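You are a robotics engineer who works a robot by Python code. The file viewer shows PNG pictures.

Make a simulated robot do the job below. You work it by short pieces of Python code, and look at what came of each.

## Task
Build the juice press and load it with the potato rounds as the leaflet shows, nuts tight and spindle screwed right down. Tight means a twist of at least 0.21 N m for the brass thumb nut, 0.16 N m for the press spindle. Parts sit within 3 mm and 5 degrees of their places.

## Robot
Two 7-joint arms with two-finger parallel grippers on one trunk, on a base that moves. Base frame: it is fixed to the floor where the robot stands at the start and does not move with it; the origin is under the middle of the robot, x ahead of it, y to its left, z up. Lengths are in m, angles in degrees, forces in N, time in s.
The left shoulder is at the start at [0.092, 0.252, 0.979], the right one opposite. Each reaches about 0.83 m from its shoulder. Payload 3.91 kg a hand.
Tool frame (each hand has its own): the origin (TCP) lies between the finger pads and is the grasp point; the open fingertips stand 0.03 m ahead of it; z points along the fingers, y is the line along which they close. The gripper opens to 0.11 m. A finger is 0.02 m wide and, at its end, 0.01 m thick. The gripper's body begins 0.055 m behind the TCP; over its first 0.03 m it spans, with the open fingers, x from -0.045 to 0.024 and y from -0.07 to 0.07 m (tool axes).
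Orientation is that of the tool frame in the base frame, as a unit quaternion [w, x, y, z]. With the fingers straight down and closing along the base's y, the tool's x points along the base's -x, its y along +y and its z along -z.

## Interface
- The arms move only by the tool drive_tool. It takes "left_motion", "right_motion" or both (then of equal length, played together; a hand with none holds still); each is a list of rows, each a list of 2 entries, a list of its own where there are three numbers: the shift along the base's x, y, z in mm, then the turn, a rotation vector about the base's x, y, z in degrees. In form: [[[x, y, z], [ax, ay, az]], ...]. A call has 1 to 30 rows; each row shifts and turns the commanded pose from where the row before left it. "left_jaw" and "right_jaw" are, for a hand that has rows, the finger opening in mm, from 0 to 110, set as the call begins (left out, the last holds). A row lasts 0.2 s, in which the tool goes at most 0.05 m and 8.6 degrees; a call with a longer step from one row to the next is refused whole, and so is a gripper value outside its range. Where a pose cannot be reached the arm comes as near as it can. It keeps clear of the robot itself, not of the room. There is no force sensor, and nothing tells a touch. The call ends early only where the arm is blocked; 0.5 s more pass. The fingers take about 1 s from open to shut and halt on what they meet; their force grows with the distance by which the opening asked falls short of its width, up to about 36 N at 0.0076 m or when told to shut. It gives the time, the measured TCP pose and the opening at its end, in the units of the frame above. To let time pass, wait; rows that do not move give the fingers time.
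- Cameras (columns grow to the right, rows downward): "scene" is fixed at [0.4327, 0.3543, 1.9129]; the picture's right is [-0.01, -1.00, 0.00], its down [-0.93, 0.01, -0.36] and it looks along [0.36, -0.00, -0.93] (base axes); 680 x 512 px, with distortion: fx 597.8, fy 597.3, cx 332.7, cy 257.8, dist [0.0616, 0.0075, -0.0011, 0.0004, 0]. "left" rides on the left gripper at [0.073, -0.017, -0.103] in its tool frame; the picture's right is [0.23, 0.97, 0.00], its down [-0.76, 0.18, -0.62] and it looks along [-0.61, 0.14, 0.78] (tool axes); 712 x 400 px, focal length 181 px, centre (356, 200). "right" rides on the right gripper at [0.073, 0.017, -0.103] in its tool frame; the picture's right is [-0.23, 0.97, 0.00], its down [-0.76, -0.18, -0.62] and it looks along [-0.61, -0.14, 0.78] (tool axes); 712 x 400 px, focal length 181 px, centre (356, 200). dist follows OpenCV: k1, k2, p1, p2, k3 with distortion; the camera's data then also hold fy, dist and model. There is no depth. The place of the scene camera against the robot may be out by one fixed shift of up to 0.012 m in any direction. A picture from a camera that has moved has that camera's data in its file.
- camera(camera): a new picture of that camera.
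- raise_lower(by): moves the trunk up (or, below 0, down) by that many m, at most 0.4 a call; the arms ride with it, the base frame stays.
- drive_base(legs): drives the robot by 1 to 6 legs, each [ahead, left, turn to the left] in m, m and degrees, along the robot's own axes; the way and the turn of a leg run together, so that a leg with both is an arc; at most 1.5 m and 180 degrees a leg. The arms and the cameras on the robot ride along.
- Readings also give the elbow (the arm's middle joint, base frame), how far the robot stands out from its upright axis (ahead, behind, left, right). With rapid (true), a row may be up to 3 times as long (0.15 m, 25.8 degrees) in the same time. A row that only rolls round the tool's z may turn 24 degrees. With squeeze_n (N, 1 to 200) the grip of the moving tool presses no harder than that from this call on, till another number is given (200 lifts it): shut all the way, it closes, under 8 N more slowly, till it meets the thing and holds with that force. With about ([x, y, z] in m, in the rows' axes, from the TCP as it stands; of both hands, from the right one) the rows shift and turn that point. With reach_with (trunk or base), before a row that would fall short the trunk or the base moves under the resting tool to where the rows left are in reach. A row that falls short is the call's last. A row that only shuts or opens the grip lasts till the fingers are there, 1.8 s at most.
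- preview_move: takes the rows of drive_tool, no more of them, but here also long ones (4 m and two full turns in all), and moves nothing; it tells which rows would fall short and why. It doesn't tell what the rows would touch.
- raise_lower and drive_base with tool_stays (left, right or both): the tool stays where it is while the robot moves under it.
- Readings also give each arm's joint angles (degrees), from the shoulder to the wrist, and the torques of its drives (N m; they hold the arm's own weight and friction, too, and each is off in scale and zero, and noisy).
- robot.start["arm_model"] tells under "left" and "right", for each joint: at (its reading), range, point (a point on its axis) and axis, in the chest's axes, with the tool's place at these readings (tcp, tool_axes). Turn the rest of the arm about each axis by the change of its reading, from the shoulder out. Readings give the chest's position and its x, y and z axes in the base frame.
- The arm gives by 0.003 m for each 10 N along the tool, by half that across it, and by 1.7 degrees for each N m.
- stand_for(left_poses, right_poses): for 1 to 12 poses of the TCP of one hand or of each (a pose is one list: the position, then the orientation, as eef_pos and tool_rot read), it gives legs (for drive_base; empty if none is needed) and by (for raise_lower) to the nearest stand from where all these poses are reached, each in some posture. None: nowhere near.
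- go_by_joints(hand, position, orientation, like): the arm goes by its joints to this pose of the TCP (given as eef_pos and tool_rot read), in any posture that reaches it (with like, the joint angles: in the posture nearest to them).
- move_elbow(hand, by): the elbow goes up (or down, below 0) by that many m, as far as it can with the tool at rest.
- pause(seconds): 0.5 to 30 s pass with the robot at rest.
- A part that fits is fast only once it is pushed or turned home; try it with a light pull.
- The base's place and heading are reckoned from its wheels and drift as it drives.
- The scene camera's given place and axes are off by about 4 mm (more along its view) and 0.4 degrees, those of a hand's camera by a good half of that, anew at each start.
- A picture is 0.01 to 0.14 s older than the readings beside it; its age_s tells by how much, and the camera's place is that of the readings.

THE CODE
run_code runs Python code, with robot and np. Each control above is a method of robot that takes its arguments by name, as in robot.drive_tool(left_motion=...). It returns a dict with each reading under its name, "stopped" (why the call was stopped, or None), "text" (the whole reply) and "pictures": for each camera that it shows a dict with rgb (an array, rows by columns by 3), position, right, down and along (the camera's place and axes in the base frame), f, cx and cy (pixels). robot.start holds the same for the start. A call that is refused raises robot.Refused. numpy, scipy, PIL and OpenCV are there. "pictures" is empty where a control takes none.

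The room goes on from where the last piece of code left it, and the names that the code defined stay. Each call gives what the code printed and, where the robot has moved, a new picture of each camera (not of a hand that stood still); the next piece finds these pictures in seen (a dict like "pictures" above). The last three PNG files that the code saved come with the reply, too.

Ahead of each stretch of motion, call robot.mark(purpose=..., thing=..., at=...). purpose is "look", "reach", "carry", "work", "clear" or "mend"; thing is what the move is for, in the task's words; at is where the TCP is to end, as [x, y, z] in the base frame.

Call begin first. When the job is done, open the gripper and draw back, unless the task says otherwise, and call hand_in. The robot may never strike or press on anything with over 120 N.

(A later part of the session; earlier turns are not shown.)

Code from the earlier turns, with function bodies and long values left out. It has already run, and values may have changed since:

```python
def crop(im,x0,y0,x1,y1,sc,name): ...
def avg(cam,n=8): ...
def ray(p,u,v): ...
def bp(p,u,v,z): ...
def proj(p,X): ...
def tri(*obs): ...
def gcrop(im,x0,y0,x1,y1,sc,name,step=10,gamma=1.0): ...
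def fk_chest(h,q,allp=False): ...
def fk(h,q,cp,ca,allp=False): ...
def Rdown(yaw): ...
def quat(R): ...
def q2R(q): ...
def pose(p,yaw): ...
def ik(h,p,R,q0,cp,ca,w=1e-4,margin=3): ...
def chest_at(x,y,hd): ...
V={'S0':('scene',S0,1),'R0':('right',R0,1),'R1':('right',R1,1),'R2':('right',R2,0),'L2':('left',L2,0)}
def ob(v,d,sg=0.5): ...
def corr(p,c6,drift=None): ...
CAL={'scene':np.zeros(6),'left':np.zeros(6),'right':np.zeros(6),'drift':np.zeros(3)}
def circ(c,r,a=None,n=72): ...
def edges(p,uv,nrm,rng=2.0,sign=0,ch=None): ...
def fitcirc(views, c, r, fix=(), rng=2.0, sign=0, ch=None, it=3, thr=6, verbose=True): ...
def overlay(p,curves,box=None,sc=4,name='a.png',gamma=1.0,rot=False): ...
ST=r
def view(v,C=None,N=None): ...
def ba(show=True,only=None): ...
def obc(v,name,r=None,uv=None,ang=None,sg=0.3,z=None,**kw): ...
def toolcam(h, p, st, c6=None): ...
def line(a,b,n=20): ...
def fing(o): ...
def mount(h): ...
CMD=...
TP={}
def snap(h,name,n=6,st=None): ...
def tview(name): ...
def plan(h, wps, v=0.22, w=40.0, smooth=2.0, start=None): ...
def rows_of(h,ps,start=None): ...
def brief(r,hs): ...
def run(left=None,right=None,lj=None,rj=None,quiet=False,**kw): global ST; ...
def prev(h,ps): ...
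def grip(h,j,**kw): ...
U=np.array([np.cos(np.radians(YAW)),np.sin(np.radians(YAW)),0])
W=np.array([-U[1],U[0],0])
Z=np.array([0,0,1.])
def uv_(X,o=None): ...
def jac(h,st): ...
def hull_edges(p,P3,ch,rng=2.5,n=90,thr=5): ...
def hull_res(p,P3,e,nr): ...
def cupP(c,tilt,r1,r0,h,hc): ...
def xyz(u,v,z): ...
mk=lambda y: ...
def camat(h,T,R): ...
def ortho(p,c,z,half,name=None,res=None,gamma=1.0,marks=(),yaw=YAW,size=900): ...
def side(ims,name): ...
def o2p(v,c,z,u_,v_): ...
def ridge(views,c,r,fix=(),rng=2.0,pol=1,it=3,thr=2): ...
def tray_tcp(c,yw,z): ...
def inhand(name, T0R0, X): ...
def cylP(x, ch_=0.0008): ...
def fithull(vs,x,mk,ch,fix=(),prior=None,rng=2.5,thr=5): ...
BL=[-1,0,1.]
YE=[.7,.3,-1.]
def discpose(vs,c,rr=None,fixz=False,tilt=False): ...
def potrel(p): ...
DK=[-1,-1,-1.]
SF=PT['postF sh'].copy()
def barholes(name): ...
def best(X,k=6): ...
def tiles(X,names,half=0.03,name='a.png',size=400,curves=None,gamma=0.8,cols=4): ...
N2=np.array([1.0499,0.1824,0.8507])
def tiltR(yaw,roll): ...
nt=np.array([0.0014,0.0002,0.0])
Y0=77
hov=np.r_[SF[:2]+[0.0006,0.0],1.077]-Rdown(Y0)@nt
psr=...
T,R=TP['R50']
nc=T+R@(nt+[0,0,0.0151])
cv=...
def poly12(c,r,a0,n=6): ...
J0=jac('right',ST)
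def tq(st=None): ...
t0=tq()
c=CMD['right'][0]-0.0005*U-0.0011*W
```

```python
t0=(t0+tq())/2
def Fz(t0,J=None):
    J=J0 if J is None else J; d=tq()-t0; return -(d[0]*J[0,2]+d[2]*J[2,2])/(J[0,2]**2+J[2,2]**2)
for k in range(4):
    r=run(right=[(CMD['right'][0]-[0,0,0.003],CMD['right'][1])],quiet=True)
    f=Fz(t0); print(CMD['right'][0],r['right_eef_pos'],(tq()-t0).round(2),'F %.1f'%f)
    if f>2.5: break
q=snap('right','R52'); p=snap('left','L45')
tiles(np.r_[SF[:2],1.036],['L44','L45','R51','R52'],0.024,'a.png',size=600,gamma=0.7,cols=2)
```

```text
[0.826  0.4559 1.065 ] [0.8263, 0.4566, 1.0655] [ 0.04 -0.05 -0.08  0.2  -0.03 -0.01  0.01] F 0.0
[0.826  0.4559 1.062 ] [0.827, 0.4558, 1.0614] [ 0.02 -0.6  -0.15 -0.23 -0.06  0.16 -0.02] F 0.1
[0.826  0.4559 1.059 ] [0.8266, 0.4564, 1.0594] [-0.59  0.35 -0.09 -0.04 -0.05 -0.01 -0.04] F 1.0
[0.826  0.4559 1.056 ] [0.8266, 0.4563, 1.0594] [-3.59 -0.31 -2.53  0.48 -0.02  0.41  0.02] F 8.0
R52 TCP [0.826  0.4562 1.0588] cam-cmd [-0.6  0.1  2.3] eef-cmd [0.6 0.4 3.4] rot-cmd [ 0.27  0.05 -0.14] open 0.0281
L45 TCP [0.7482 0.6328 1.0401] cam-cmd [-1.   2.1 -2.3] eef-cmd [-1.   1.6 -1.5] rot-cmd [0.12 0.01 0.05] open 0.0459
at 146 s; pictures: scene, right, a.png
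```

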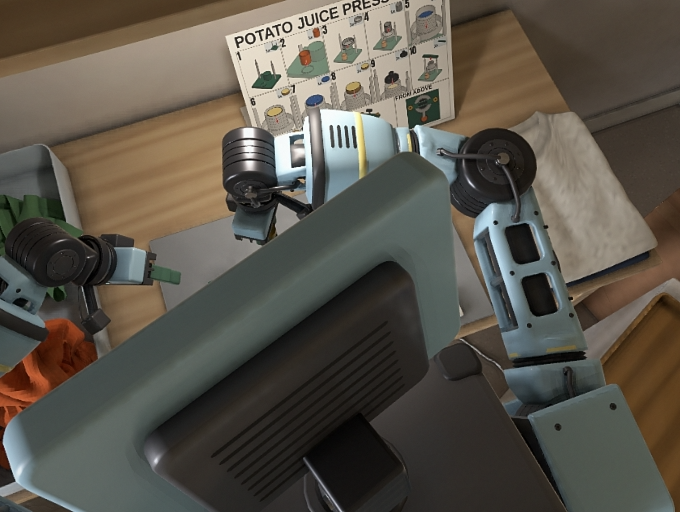

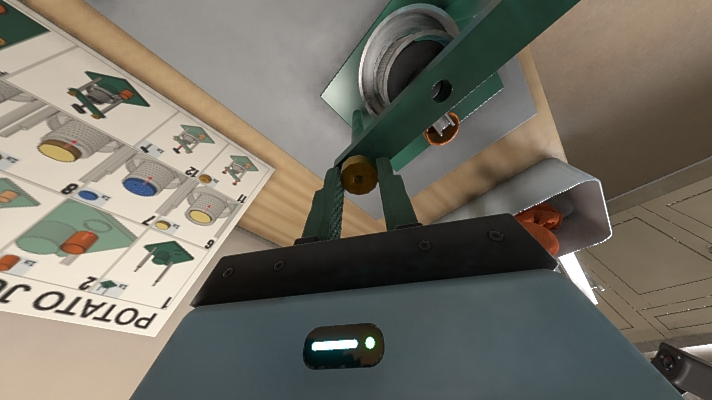

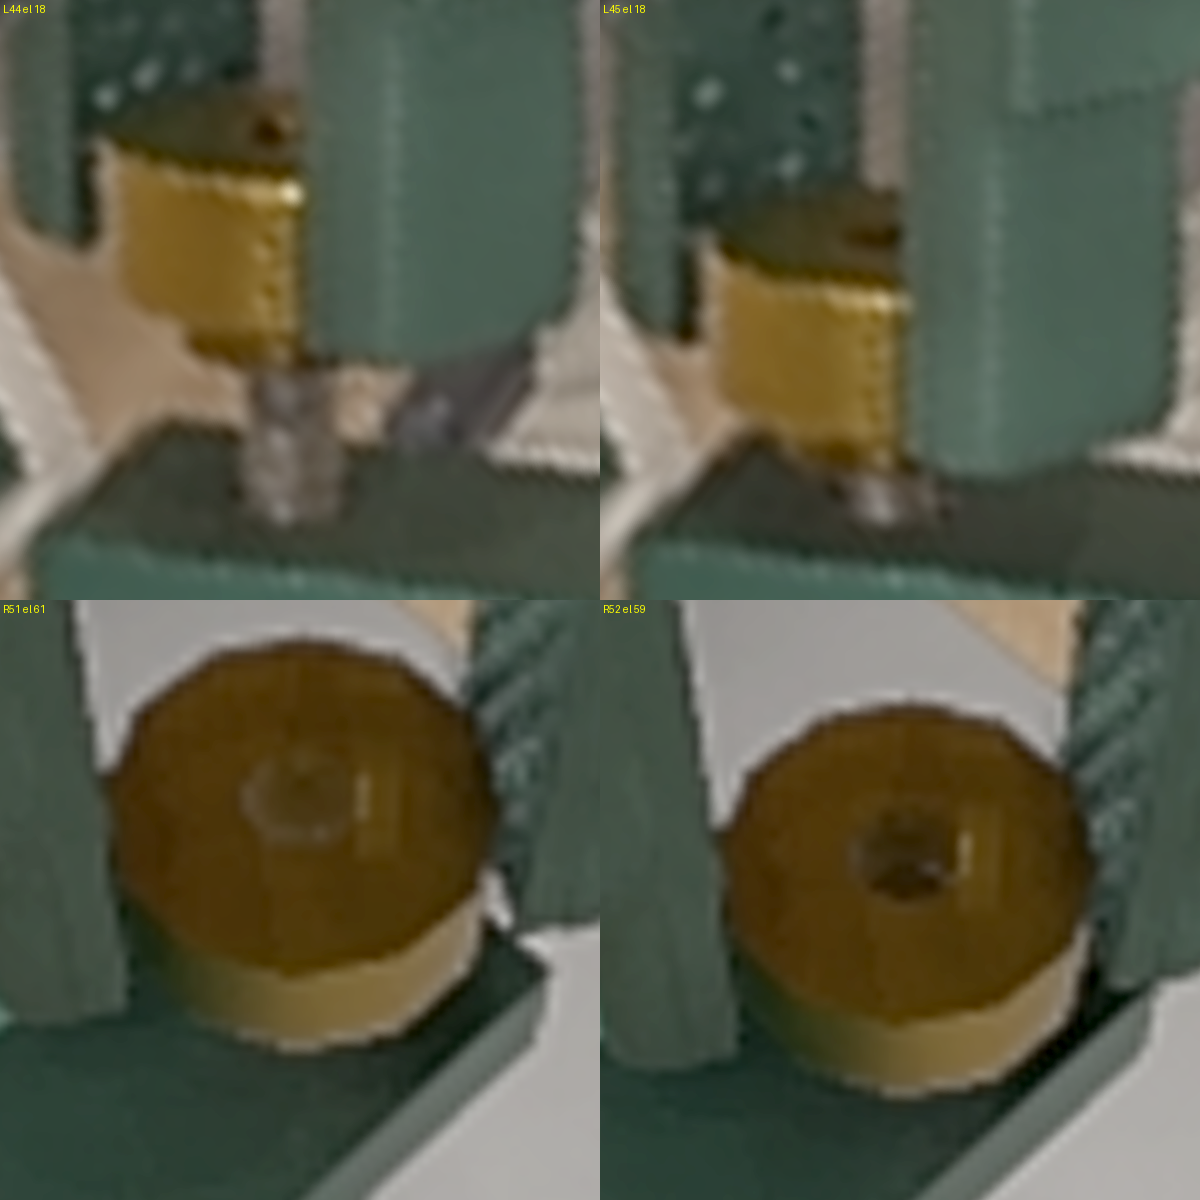

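```python
YW={'right':77.0}
def spin(dy,A,nt=np.zeros(3),dz=0.0,step=22.0,**kw):
    n=int(np.ceil(abs(dy)/step)); p0=CMD['right'][0].copy(); y0=YW['right']; ps=[]
    e0=p0[:2]-(np.array(A[:2])-(Rdown(y0)@nt)[:2])
    for i in range(1,n+1):
        y=y0+dy*i/n; R=Rdown(y); ps.append((np.r_[np.array(A[:2])-(R@nt)[:2]+e0*(1-i/n),p0[2]+dz*i/n],R))
    r=run(right=ps,quiet=True,**kw); YW['right']=y0+dy
    print('yaw %.0f'%YW['right'],'j7',r['right_joint angles'][6],'eef',r['right_eef_pos'],'cmd z %.4f'%CMD['right'][0][2],'open',r['right_opening'],'tau',r['right_joint torques'],'F %.1f'%Fz(t0))
    return r
AF=np.array([0.8258,0.4553]); nt=np.array([0.0007,0,0])
robot.mark(purpose='work',thing='brass thumb nut',at=[float(AF[0]),float(AF[1]),1.055])
try:
    r=spin(-110,AF,nt); mode={}
except robot.Refused as e:
    print('refused',e)
```

```text
yaw -33 j7 -54.0 eef [0.8262, 0.4564, 1.0582] cmd z 1.0560 open 0.0281 tau [18.65, 1.8, 5.83, -2.82, 0.09, 0.24, 0.06] F 6.8
at 147 s; pictures: scene, right
```

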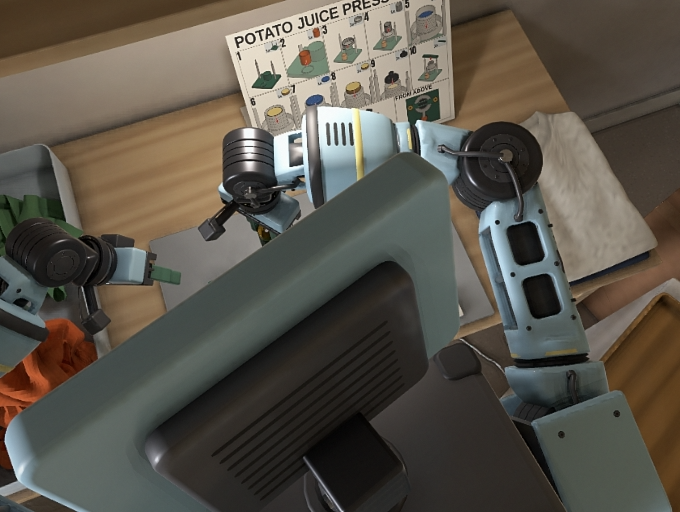

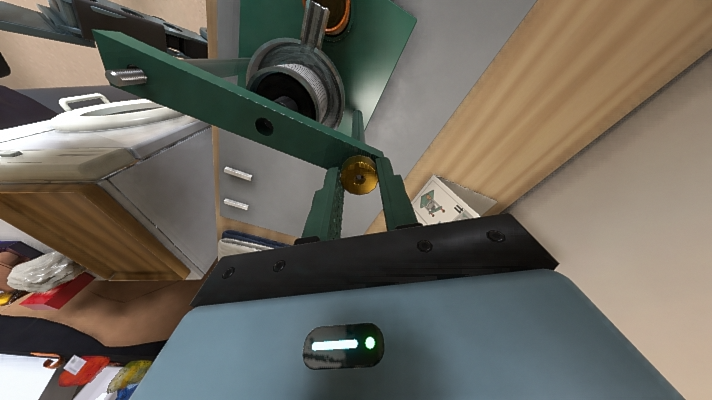

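```python
r=spin(-220,AF,nt)
q=snap('right','R53'); p=snap('left','L46')
tiles(np.r_[SF[:2],1.03],['L45','L46'],0.02,'a.png',size=800,gamma=0.7,cols=2)
```

```text
yaw -253 j7 159.7 eef [0.8251, 0.4568, 1.0589] cmd z 1.0560 open 0.0281 tau [18.57, 2.77, 4.71, -4.04, 0.15, 0.41, 0.06] F 8.1
R53 TCP [0.8248 0.4568 1.0583] cam-cmd [-1.1  0.8  1.7] eef-cmd [-0.5  0.8  2.9] rot-cmd [ 0.15 -0.    0.1 ] open 0.0281
L46 TCP [0.7489 0.6314 1.0412] cam-cmd [ 0.1  0.6 -0.2] eef-cmd [-0.6  0.2 -1.4] rot-cmd [0.1  0.01 0.07] open 0.0459
at 150 s; pictures: scene, right, a.png
```

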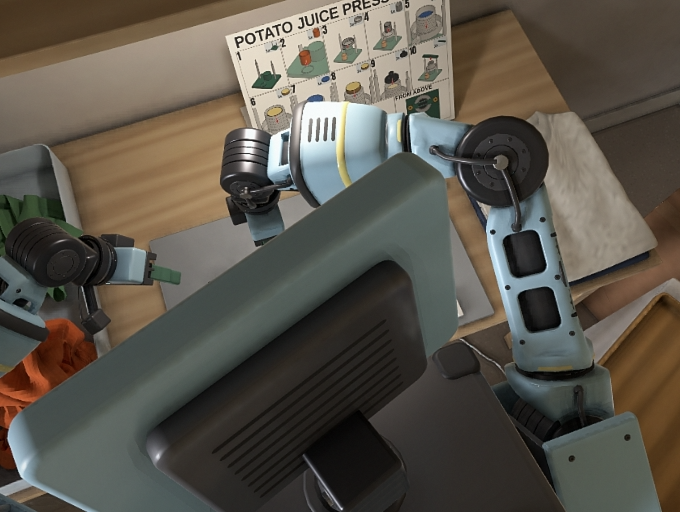

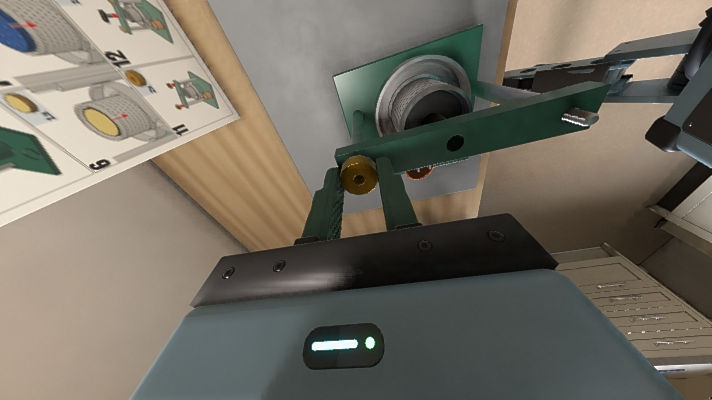

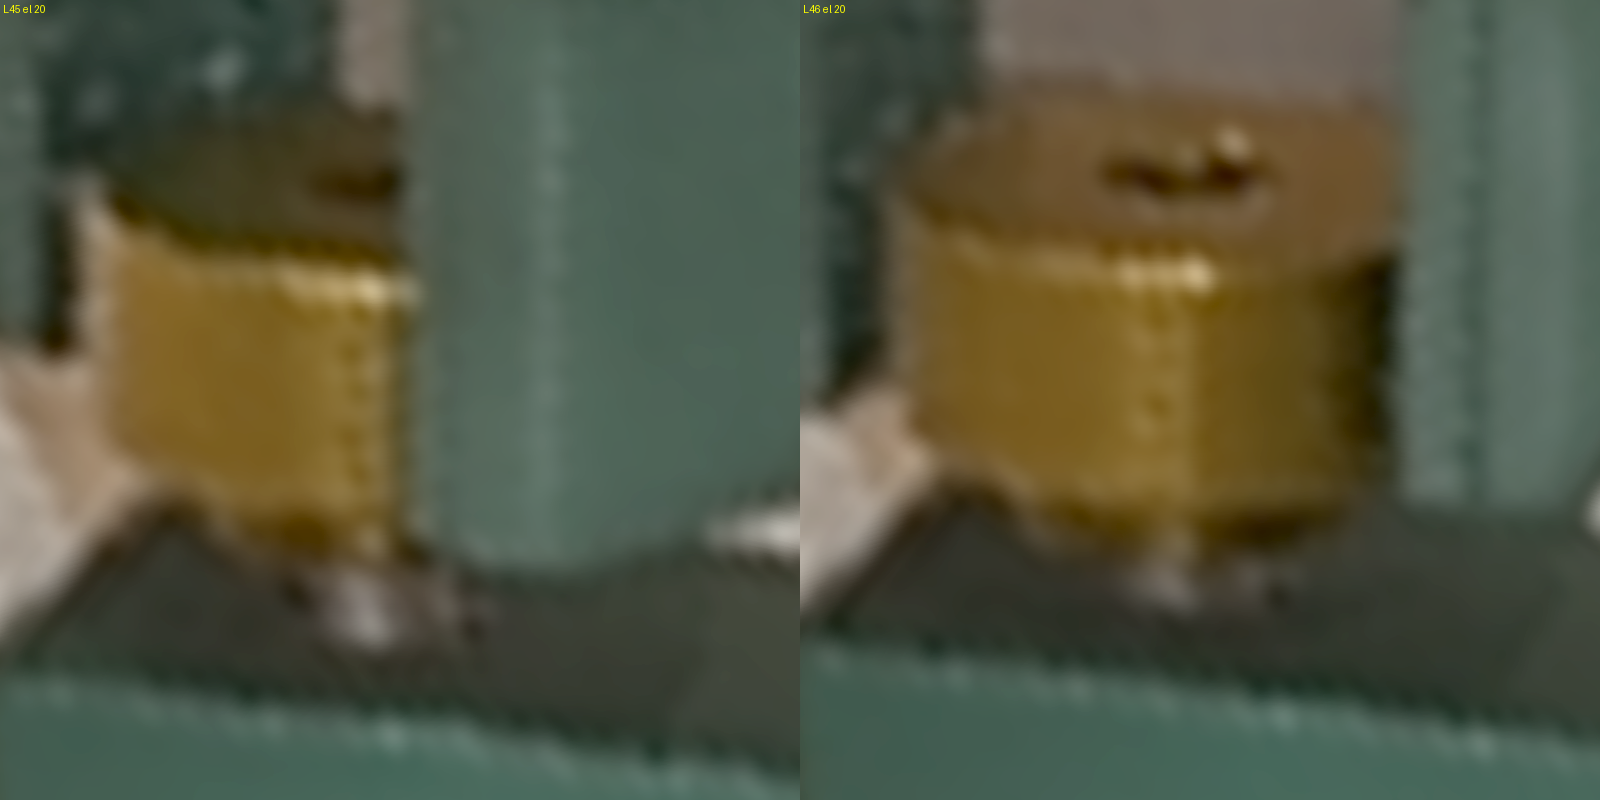

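```python
def spinrows(dy,A,dz=0.0,step=23.6,p0=None,y0=None):
    n=int(np.ceil(abs(dy)/step)); p0=CMD['right'][0].copy() if p0 is None else p0; y0=YW['right'] if y0 is None else y0
    return [(np.r_[np.array(A[:2])+(p0[:2]-np.array(A[:2]))*(1-i/n),p0[2]+dz*i/n],Rdown(y0+dy*i/n)) for i in range(1,n+1)]
def rep(r): print('t',r['clock'],'yaw %.0f'%YW['right'],'j7',r['right_joint angles'][6],'eef',r['right_eef_pos'],'cmd z %.4f'%CMD['right'][0][2],'open',r['right_opening'],'tau',r['right_joint torques'])
def back(dy,A,z,jaw=38):
    r=run(right=[tuple(CMD['right'])]+spinrows(dy,A,z-CMD['right'][0][2]),rj=jaw,quiet=True); YW['right']+=dy; rep(r); return r
def fwd(dy,A,pitch,close=True,**kw):
    r=run(right=([tuple(CMD['right'])] if close else [])+spinrows(-dy,A,-pitch*dy/360),rj=0,quiet=True,**kw); YW['right']-=dy; rep(r); return r
AF=np.array([0.8258,0.4555])
back(330,AF,1.0565)
p=snap('left','L47')
fwd(330,AF,0.00125)
q=snap('right','R54'); p=snap('left','L48')
def fixed(names,ref):
    for n in names: V[n+'f']=('left',dict(V[ref][1],rgb=V[n][1]['rgb']),0)
    return [n+'f' for n in names]
tiles(np.r_[SF[:2],1.03],fixed(['L45','L46','L47','L48'],'L45'),0.02,'a.png',size=600,gamma=0.7,cols=2)
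```

```text
t 153.2 yaw 77 j7 -162.7 eef [0.8247, 0.4551, 1.0559] cmd z 1.0565 open 0.0381 tau [20.91, 0.66, 7.75, -3.22, -0.07, 0.04, 0.05]
L47 TCP [0.7492 0.6313 1.0412] cam-cmd [ 0.4  0.5 -0.2] eef-cmd [-0.3  0.1 -1.4] rot-cmd [0.1  0.02 0.07] open 0.0459
t 156.9 yaw -253 j7 160.3 eef [0.8255, 0.4568, 1.0548] cmd z 1.0554 open 0.0284 tau [20.64, 2.25, 6.37, -5.01, 0.01, -0.12, 0.07]
R54 TCP [0.8255 0.4566 1.0544] cam-cmd [-0.3  0.9 -1.4] eef-cmd [-0.3  1.3 -0.6] rot-cmd [ 0.11 -0.04  0.03] open 0.0284
L48 TCP [0.7493 0.6314 1.0409] cam-cmd [ 0.5  0.6 -0.4] eef-cmd [-0.3  0.2 -1.7] rot-cmd [0.1  0.03 0.07] open 0.0459
at 157 s; pictures: scene, right, a.png
```

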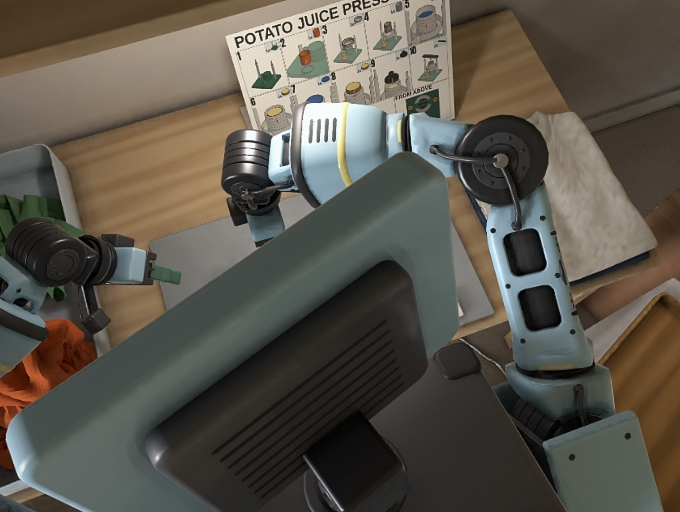

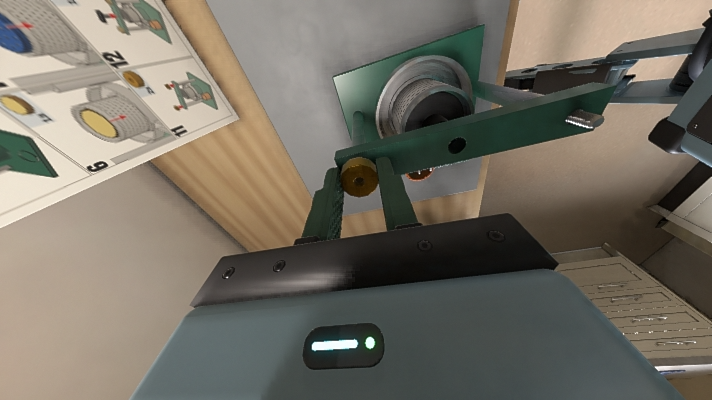

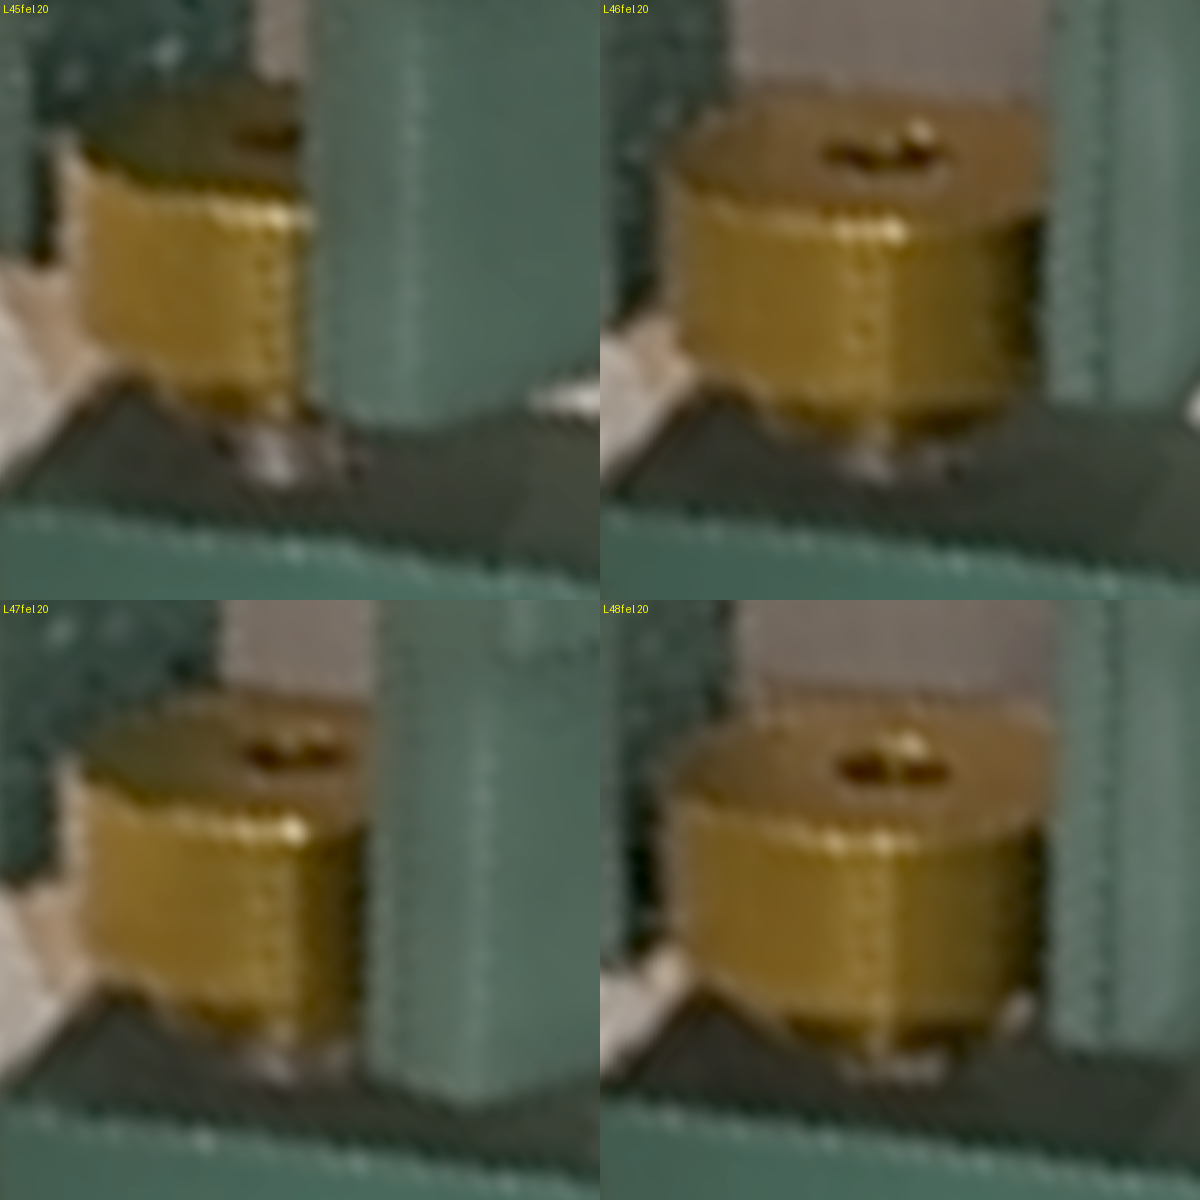

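```python
print([k for k in robot.camera(camera='left').keys()])
back(330,AF,1.0558)
fwd(330,AF,0.00125,squeeze_n=16)
q=snap('right','R55'); p=snap('left','L49')
tiles(np.r_[SF[:2],1.03],fixed(['L48','L49'],'L45'),0.02,'a.png',size=800,gamma=0.6,cols=2)
```

```text
['stopped', 'text', 'taken', 'pictures']
t 160.6 yaw 77 j7 -162.9 eef [0.8261, 0.4569, 1.0534] cmd z 1.0558 open 0.0383 tau [22.02, 0.53, 7.91, -3.11, -0.07, 0.07, 0.04]
t 164.7 yaw -253 j7 160.9 eef [0.8255, 0.4563, 1.0528] cmd z 1.0547 open 0.0287 tau [19.73, 1.85, 6.13, -4.65, 0.1, -0.08, 0.07]
R55 TCP [0.8252 0.4565 1.0525] cam-cmd [-0.9  1.2 -2.4] eef-cmd [-0.3  0.8 -1.9] rot-cmd [ 0.24  0.05 -0.14] open 0.0287
L49 TCP [0.7491 0.6313 1.0411] cam-cmd [ 0.3  0.5 -0.3] eef-cmd [-0.4  0.1 -1.6] rot-cmd [0.1  0.03 0.06] open 0.0459
at 165 s; pictures: scene, a.png
```

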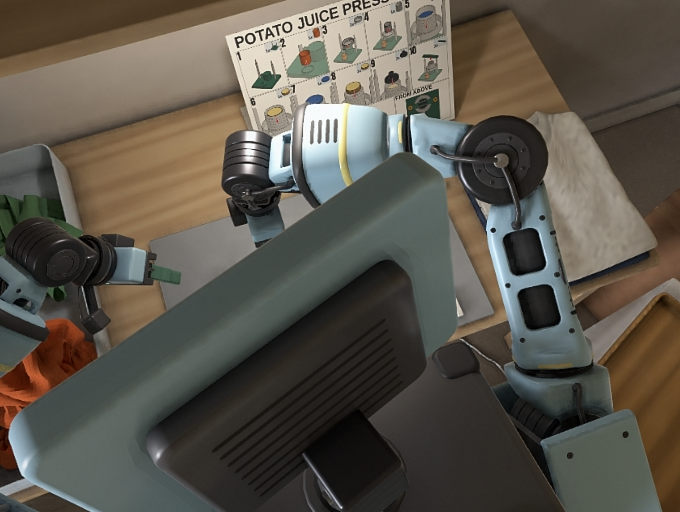

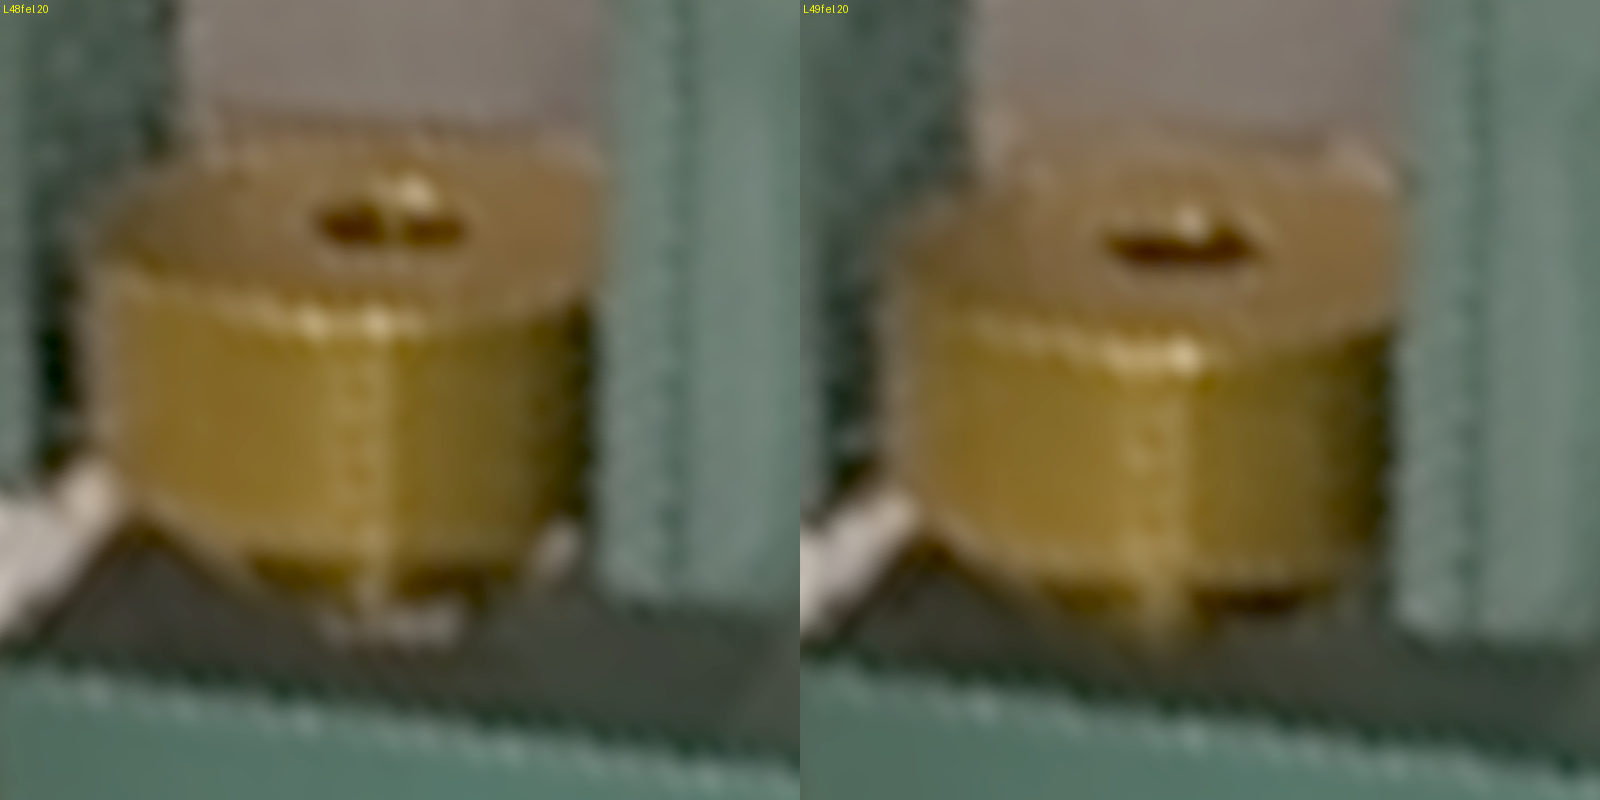

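```python
back(330,AF,1.0558)
first=True
for dy in(140,70,60,60):
    r=fwd(dy,AF,0.00125,close=first); first=False
    if r['right_joint torques'][6]>0.17: break
q=snap('right','R56'); p=snap('left','L50')
tiles(np.r_[SF[:2],1.03],fixed(['L49','L50'],'L45'),0.02,'a.png',size=800,gamma=0.6,cols=2)
```

```text
t 168.3 yaw 77 j7 -162.6 eef [0.8251, 0.4565, 1.0538] cmd z 1.0558 open 0.0378 tau [21.9, 1.31, 7.81, -2.76, -0.15, -0.01, 0.06]
t 170.8 yaw -63 j7 -23.8 eef [0.8256, 0.4562, 1.0533] cmd z 1.0553 open 0.0285 tau [21.33, 1.65, 8.0, -3.23, 0.13, -0.15, 0.05]
t 171.8 yaw -133 j7 45.2 eef [0.8245, 0.4553, 1.0529] cmd z 1.0551 open 0.0285 tau [21.2, 1.4, 8.07, -4.3, 0.07, -0.3, 0.06]
t 172.8 yaw -193 j7 103.6 eef [0.8244, 0.4554, 1.0526] cmd z 1.0549 open 0.0285 tau [21.52, 1.45, 7.49, -4.75, -0.05, 0.07, 0.0]
t 173.9 yaw -253 j7 161.2 eef [0.8245, 0.4554, 1.0524] cmd z 1.0547 open 0.0285 tau [21.08, 2.23, 6.67, -5.03, -0.07, -0.1, 0.06]
R56 TCP [0.8247 0.4559 1.0522] cam-cmd [-0.9  0.8 -2.8] eef-cmd [-1.3 -0.1 -2.3] rot-cmd [ 0.3   0.07 -0.07] open 0.0285
L50 TCP [0.7493 0.6313 1.0411] cam-cmd [ 0.6  0.5 -0.2] eef-cmd [-0.3  0.1 -1.6] rot-cmd [ 0.09 -0.02  0.08] open 0.0459
at 174 s; pictures: scene, a.png
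```

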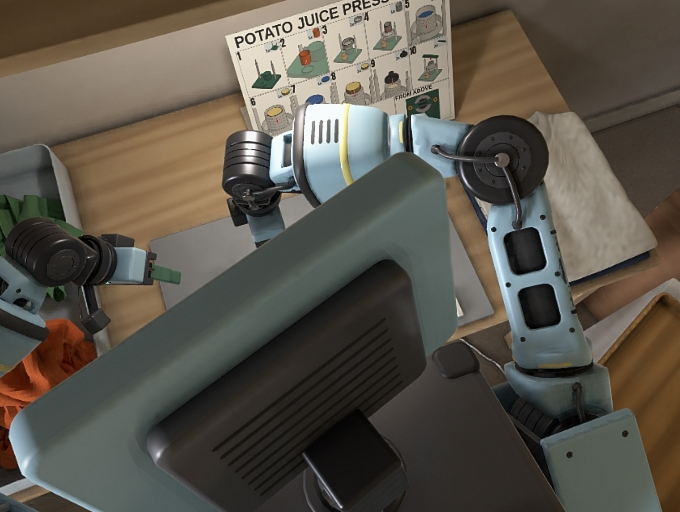

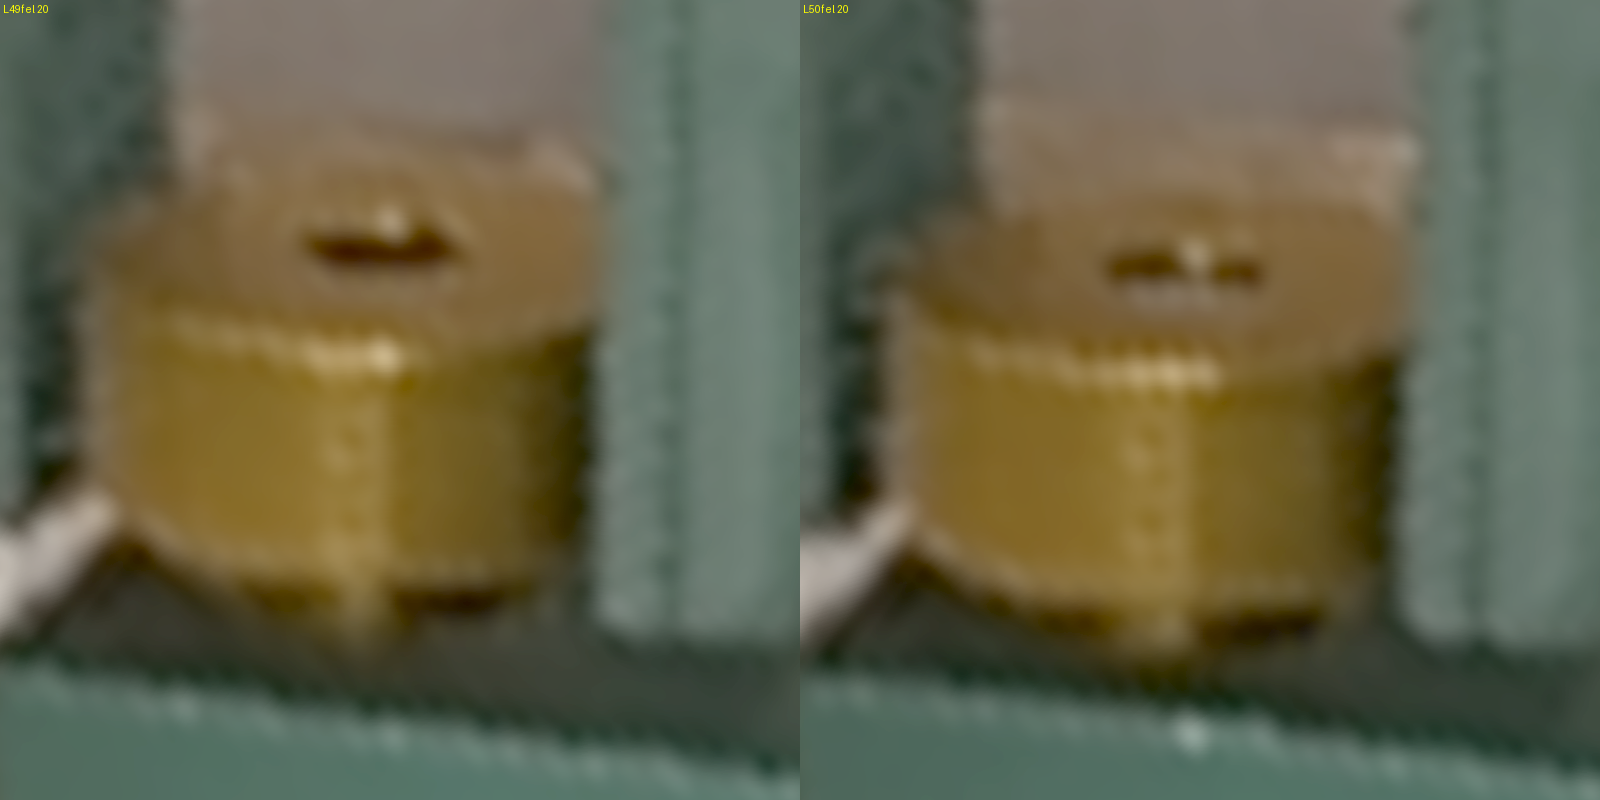

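```python
back(330,AF,1.0558)
first=True; tot=0
for dy in(47,47,23.5,23.5,23.5,23.5,23.5,23.5,47,47):
    r=fwd(dy,AF,0.00125,close=first); first=False; tot+=dy
    if r['right_joint torques'][6]>0.15: break
print(tot)
q=snap('right','R57'); p=snap('left','L51')
tiles(np.r_[SF[:2],1.03],fixed(['L50','L51'],'L45'),0.02,'a.png',size=800,gamma=0.6,cols=2)
```

```text
t 177.6 yaw 77 j7 -162.7 eef [0.8245, 0.4557, 1.0534] cmd z 1.0558 open 0.0379 tau [22.0, 0.69, 8.02, -3.28, -0.07, 0.06, 0.04]
t 179.1 yaw 30 j7 -115.8 eef [0.8245, 0.457, 1.0545] cmd z 1.0556 open 0.0286 tau [21.98, 1.34, 8.07, -2.98, -0.08, -0.14, 0.05]
t 179.9 yaw -17 j7 -68.9 eef [0.8245, 0.4567, 1.0543] cmd z 1.0555 open 0.0286 tau [20.17, 0.41, 7.25, -2.55, 0.61, -0.18, 0.07]
t 180.5 yaw -40 j7 -45.6 eef [0.8244, 0.4565, 1.0542] cmd z 1.0554 open 0.0286 tau [20.14, 0.65, 7.04, -2.45, 0.52, -0.09, 0.11]
t 181.1 yaw -64 j7 -22.9 eef [0.8241, 0.4569, 1.054] cmd z 1.0553 open 0.0291 tau [20.34, 1.35, 7.09, -3.59, 0.06, 0.11, 0.21]
141.0
R57 TCP [0.8242 0.4566 1.0535] cam-cmd [-1.5  0.8 -2.3] eef-cmd [-1.7  1.4 -1.3] rot-cmd [0.11 0.07 0.4 ] open 0.0291
L51 TCP [0.7492 0.6312 1.0411] cam-cmd [ 0.4  0.4 -0.3] eef-cmd [-0.4  0.1 -1.6] rot-cmd [0.06 0.02 0.01] open 0.0459
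at 181 s; pictures: scene, right, a.png
```

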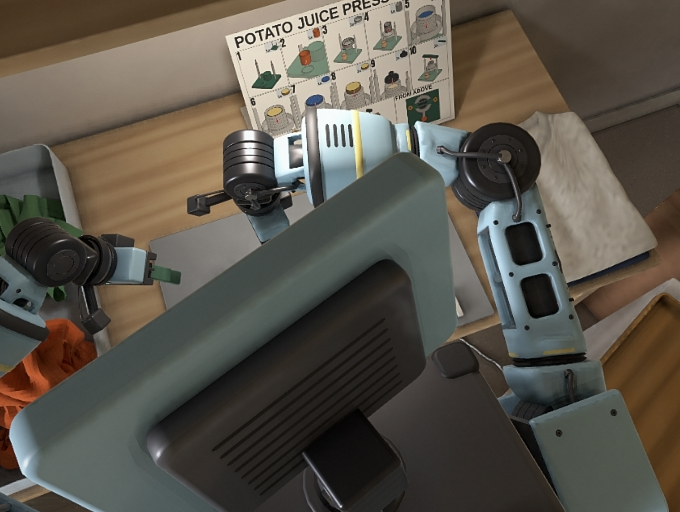

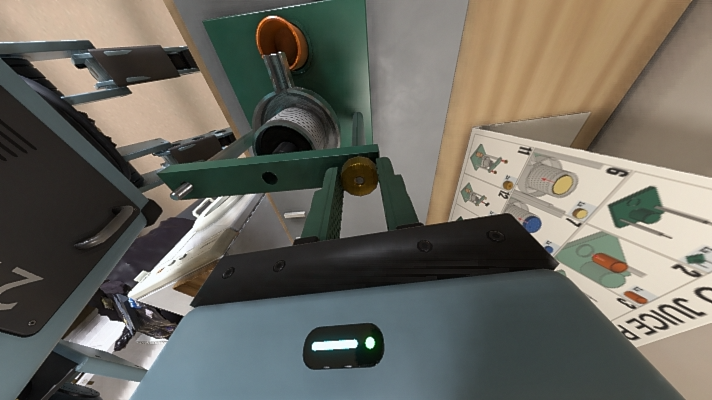

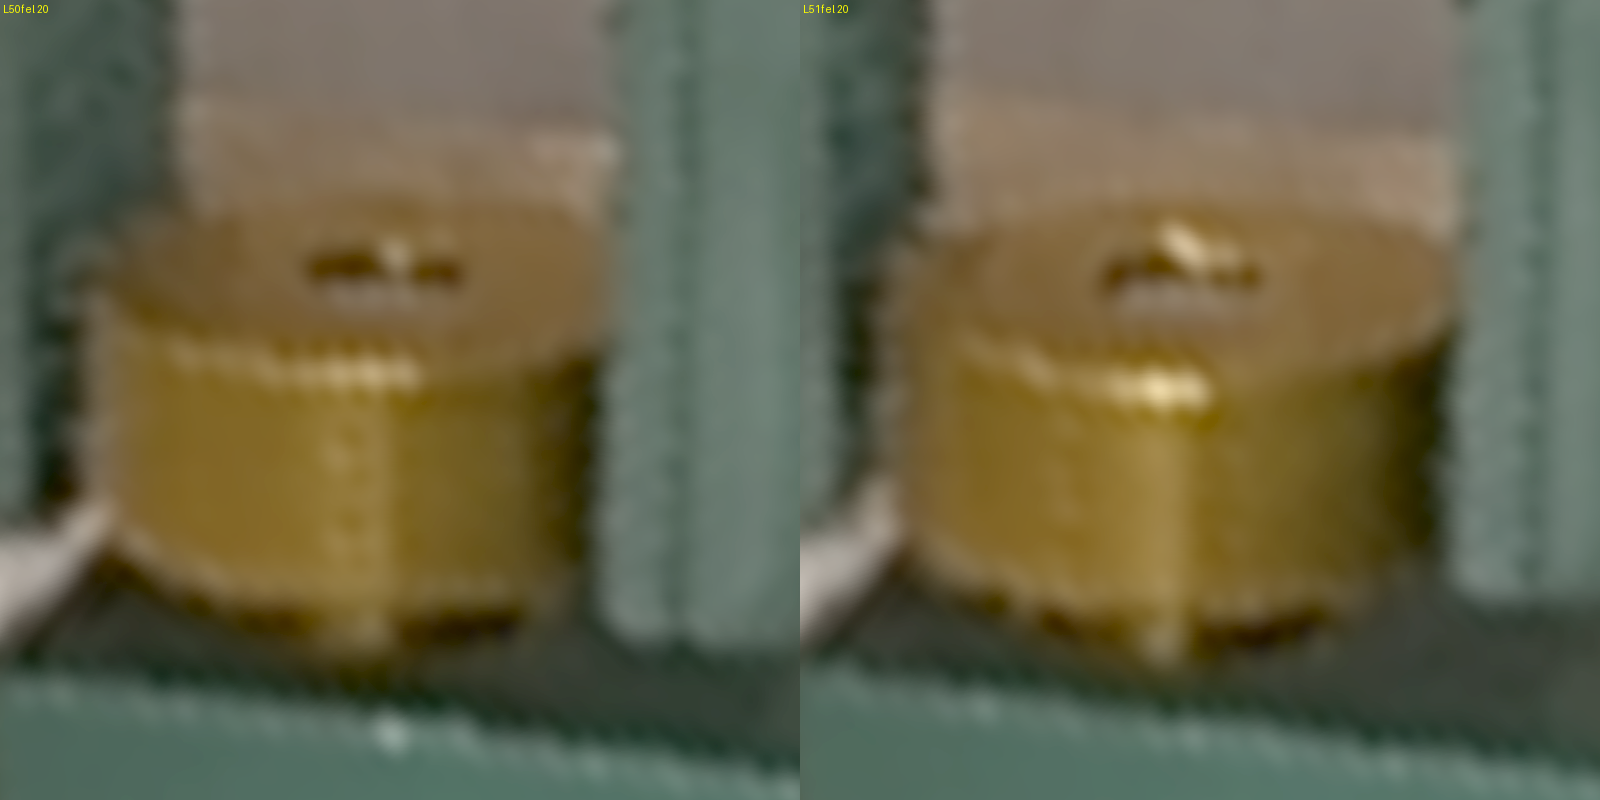

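```python
for k in range(6):
    r=fwd(6,AF,0.00125,close=(k==0),squeeze_n=200)
    if r['right_joint torques'][6]>0.40: break
q=snap('right','R58'); T,R=TP['R58']
side([ortho(view(n),TP[n][0],1.0385,0.022,size=500,gamma=0.6,yaw=y) for n,y in(('R56',-253),('R57',-64),('R58',YW['right']))],'a.png')
```

```text
t 181.9 yaw -70 j7 -17.3 eef [0.8245, 0.4566, 1.0542] cmd z 1.0553 open 0.0287 tau [21.52, 1.38, 7.48, -3.78, 0.04, -0.08, 0.41]
R58 TCP [0.8244 0.4563 1.0538] cam-cmd [-1.6  0.4 -1.9] eef-cmd [-1.3  1.1 -1.1] rot-cmd [0.01 0.03 0.76] open 0.0287
at 182 s; pictures: scene, right, a.png
```

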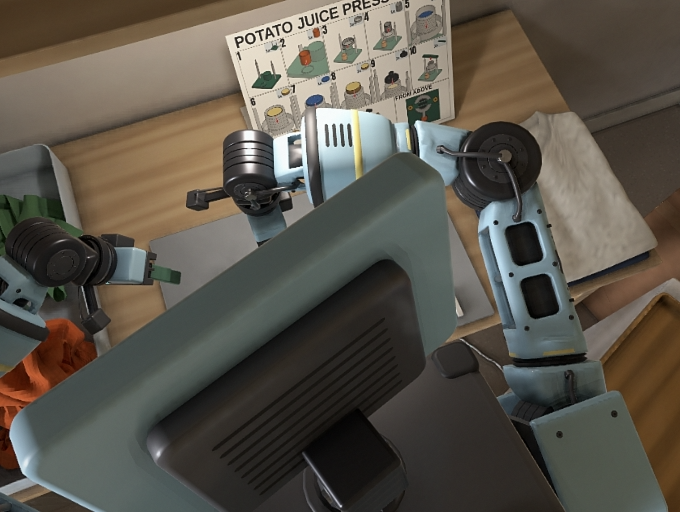

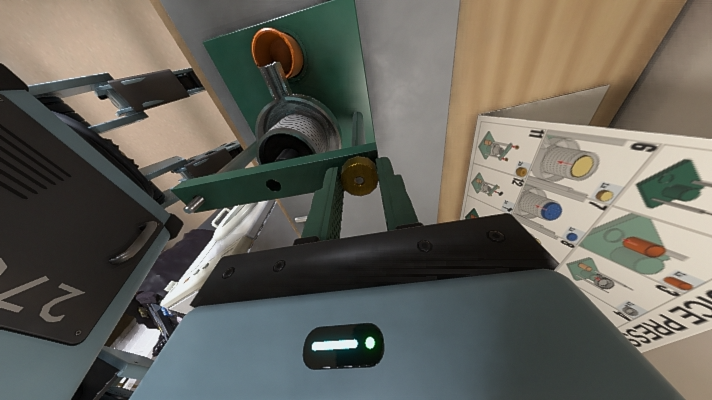

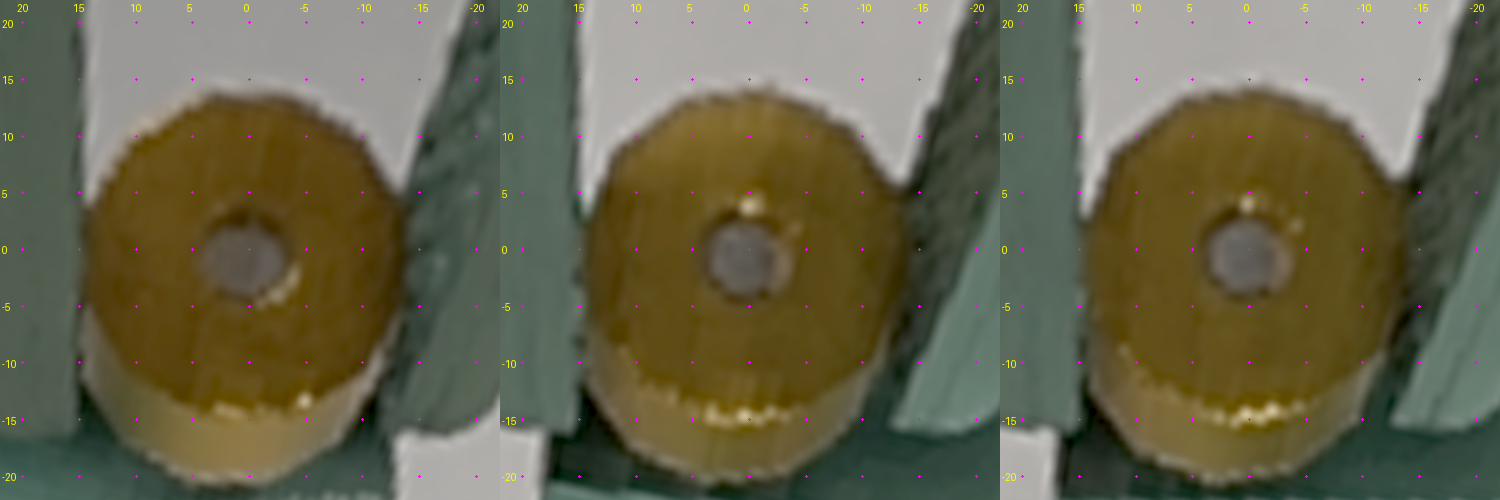

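```python
def boxP(x,rr=0.002): # cx,cy,ztop,heading(deg/1000),L,Wd,H
    a=np.radians(x[3]*1000);e1=np.array([np.cos(a),np.sin(a),0]);e2=np.array([-e1[1],e1[0],0]);c=np.array([x[0],x[1],x[2]-x[6]/2]);o=[]
    for s1 in(-1,1):
        for s2 in(-1,1):
            for s3 in(-1,1):
                b=c+s1*(x[4]/2-rr)*e1+s2*(x[5]/2-rr)*e2+s3*(x[6]/2-rr)*Z
                o+= [b+rr*s1*e1,b+rr*s2*e2,b+rr*s3*Z,b+rr*(s1*e1+s2*e2)*.707,b+rr*(s1*e1+s3*Z)*.707,b+rr*(s2*e2+s3*Z)*.707]
    return np.array(o)
vs=[view(n) for n in('L36','L41','L14','S0','R25','R33')]
x=np.array([1.001,0.1865,0.917,0.125,0.058,0.014,0.014])
for k in range(3): x=fithull(vs,x,boxP,DK,rng=4)
HB=x
tiles([1.001,0.187,0.905],['L36','L41','L14','S0','R25','R33'],0.04,'a.png',size=500,curves=[boxP(x)],cols=3)
```

```text
[0.9996 0.1856 0.9177 0.1195 0.0554 0.0139 0.0139] [51, 54, 58, 63, 6, 14] 0.51
[0.9996 0.1866 0.9189 0.1105 0.0545 0.014  0.0144] [89, 89, 90, 90, 16, 18] 0.29
[1.0003 0.1864 0.9187 0.1092 0.054  0.0142 0.0151] [88, 90, 89, 90, 27, 20] 0.2
at 182 s; pictures: a.png
```

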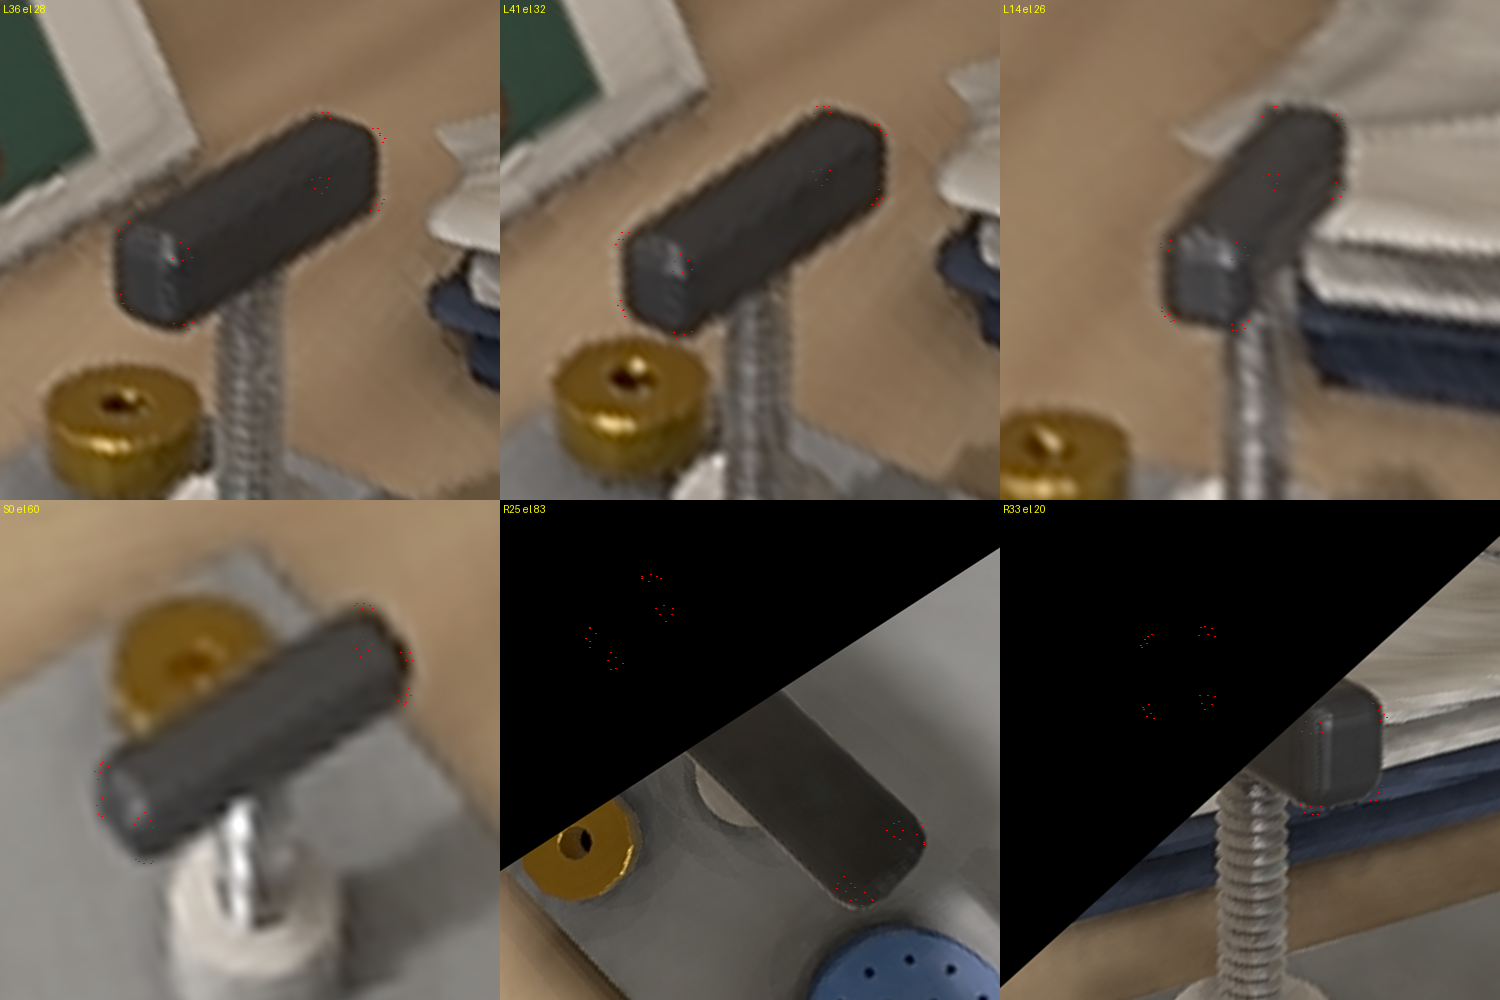

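```python
c=CMD['right'][0].copy()
robot.mark(purpose='clear',thing='brass thumb nut',at=[float(c[0]),float(c[1]),1.09])
grip('right',42,quiet=True)
g2=N2+np.array([0.0006,-0.0003,0])
psr=plan('right',[(c+[0,0,0.035],None,0.12),(xyz(0.13,-0.12,1.085),-35),(np.r_[g2[:2],0.99],10),(np.r_[g2[:2],0.926],16,0.15)],v=0.25,w=42)
a=robot.preview_move(right_motion=rows_of('right',psr)); print(a['text'],len(psr)); assert 'every row' in a['text']
robot.mark(purpose='reach',thing='brass thumb nut',at=[float(N2[0]),float(N2[1]),0.867])
r=run(right=psr+[psr[-1]]); YW['right']=16.
q=snap('right','R59'); p=snap('left','L52'); T,R=TP['R59']
side([ortho(q,N2,N2[2],0.025,size=700,gamma=0.7,yaw=16,marks=[poly12(N2,0.0145,16),circ(N2,0.004),circ([T[0],T[1],N2[2]],0.0005)]),
      ortho(q,HB[:3],HB[2],0.04,size=700,gamma=0.6,marks=[boxP(HB)])],'a.png')
tiles(np.r_[SF[:2],1.03],['L52'],0.025,'b.png',size=700,gamma=0.6,curves=[circ(np.r_[SF[:2],1.0203],0.008),circ(np.r_[SF[:2],1.0383],0.0145)])
```

```text
every row is in reach 16
t 186.0 stopped None
  right [1.0494, 0.1845, 0.9255] open 0.0416 q [110.4, 40.7, -97.2, 67.0, -88.4, 81.3, -150.4] tau [22.52, 0.57, 7.19, -2.35, -0.13, -0.09, 0.06]
R59 TCP [1.0501 0.183  0.9252] cam-cmd [ 0.4 -0.6 -1.2] eef-cmd [-1.1  2.4 -0.5] rot-cmd [-0.18 -0.12  0.1 ] open 0.0416
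L52 TCP [0.7492 0.6313 1.0411] cam-cmd [ 0.4  0.5 -0.2] eef-cmd [-0.3  0.1 -1.5] rot-cmd [0.11 0.06 0.01] open 0.0459
at 186 s; pictures: scene, right, a.png, b.png
```

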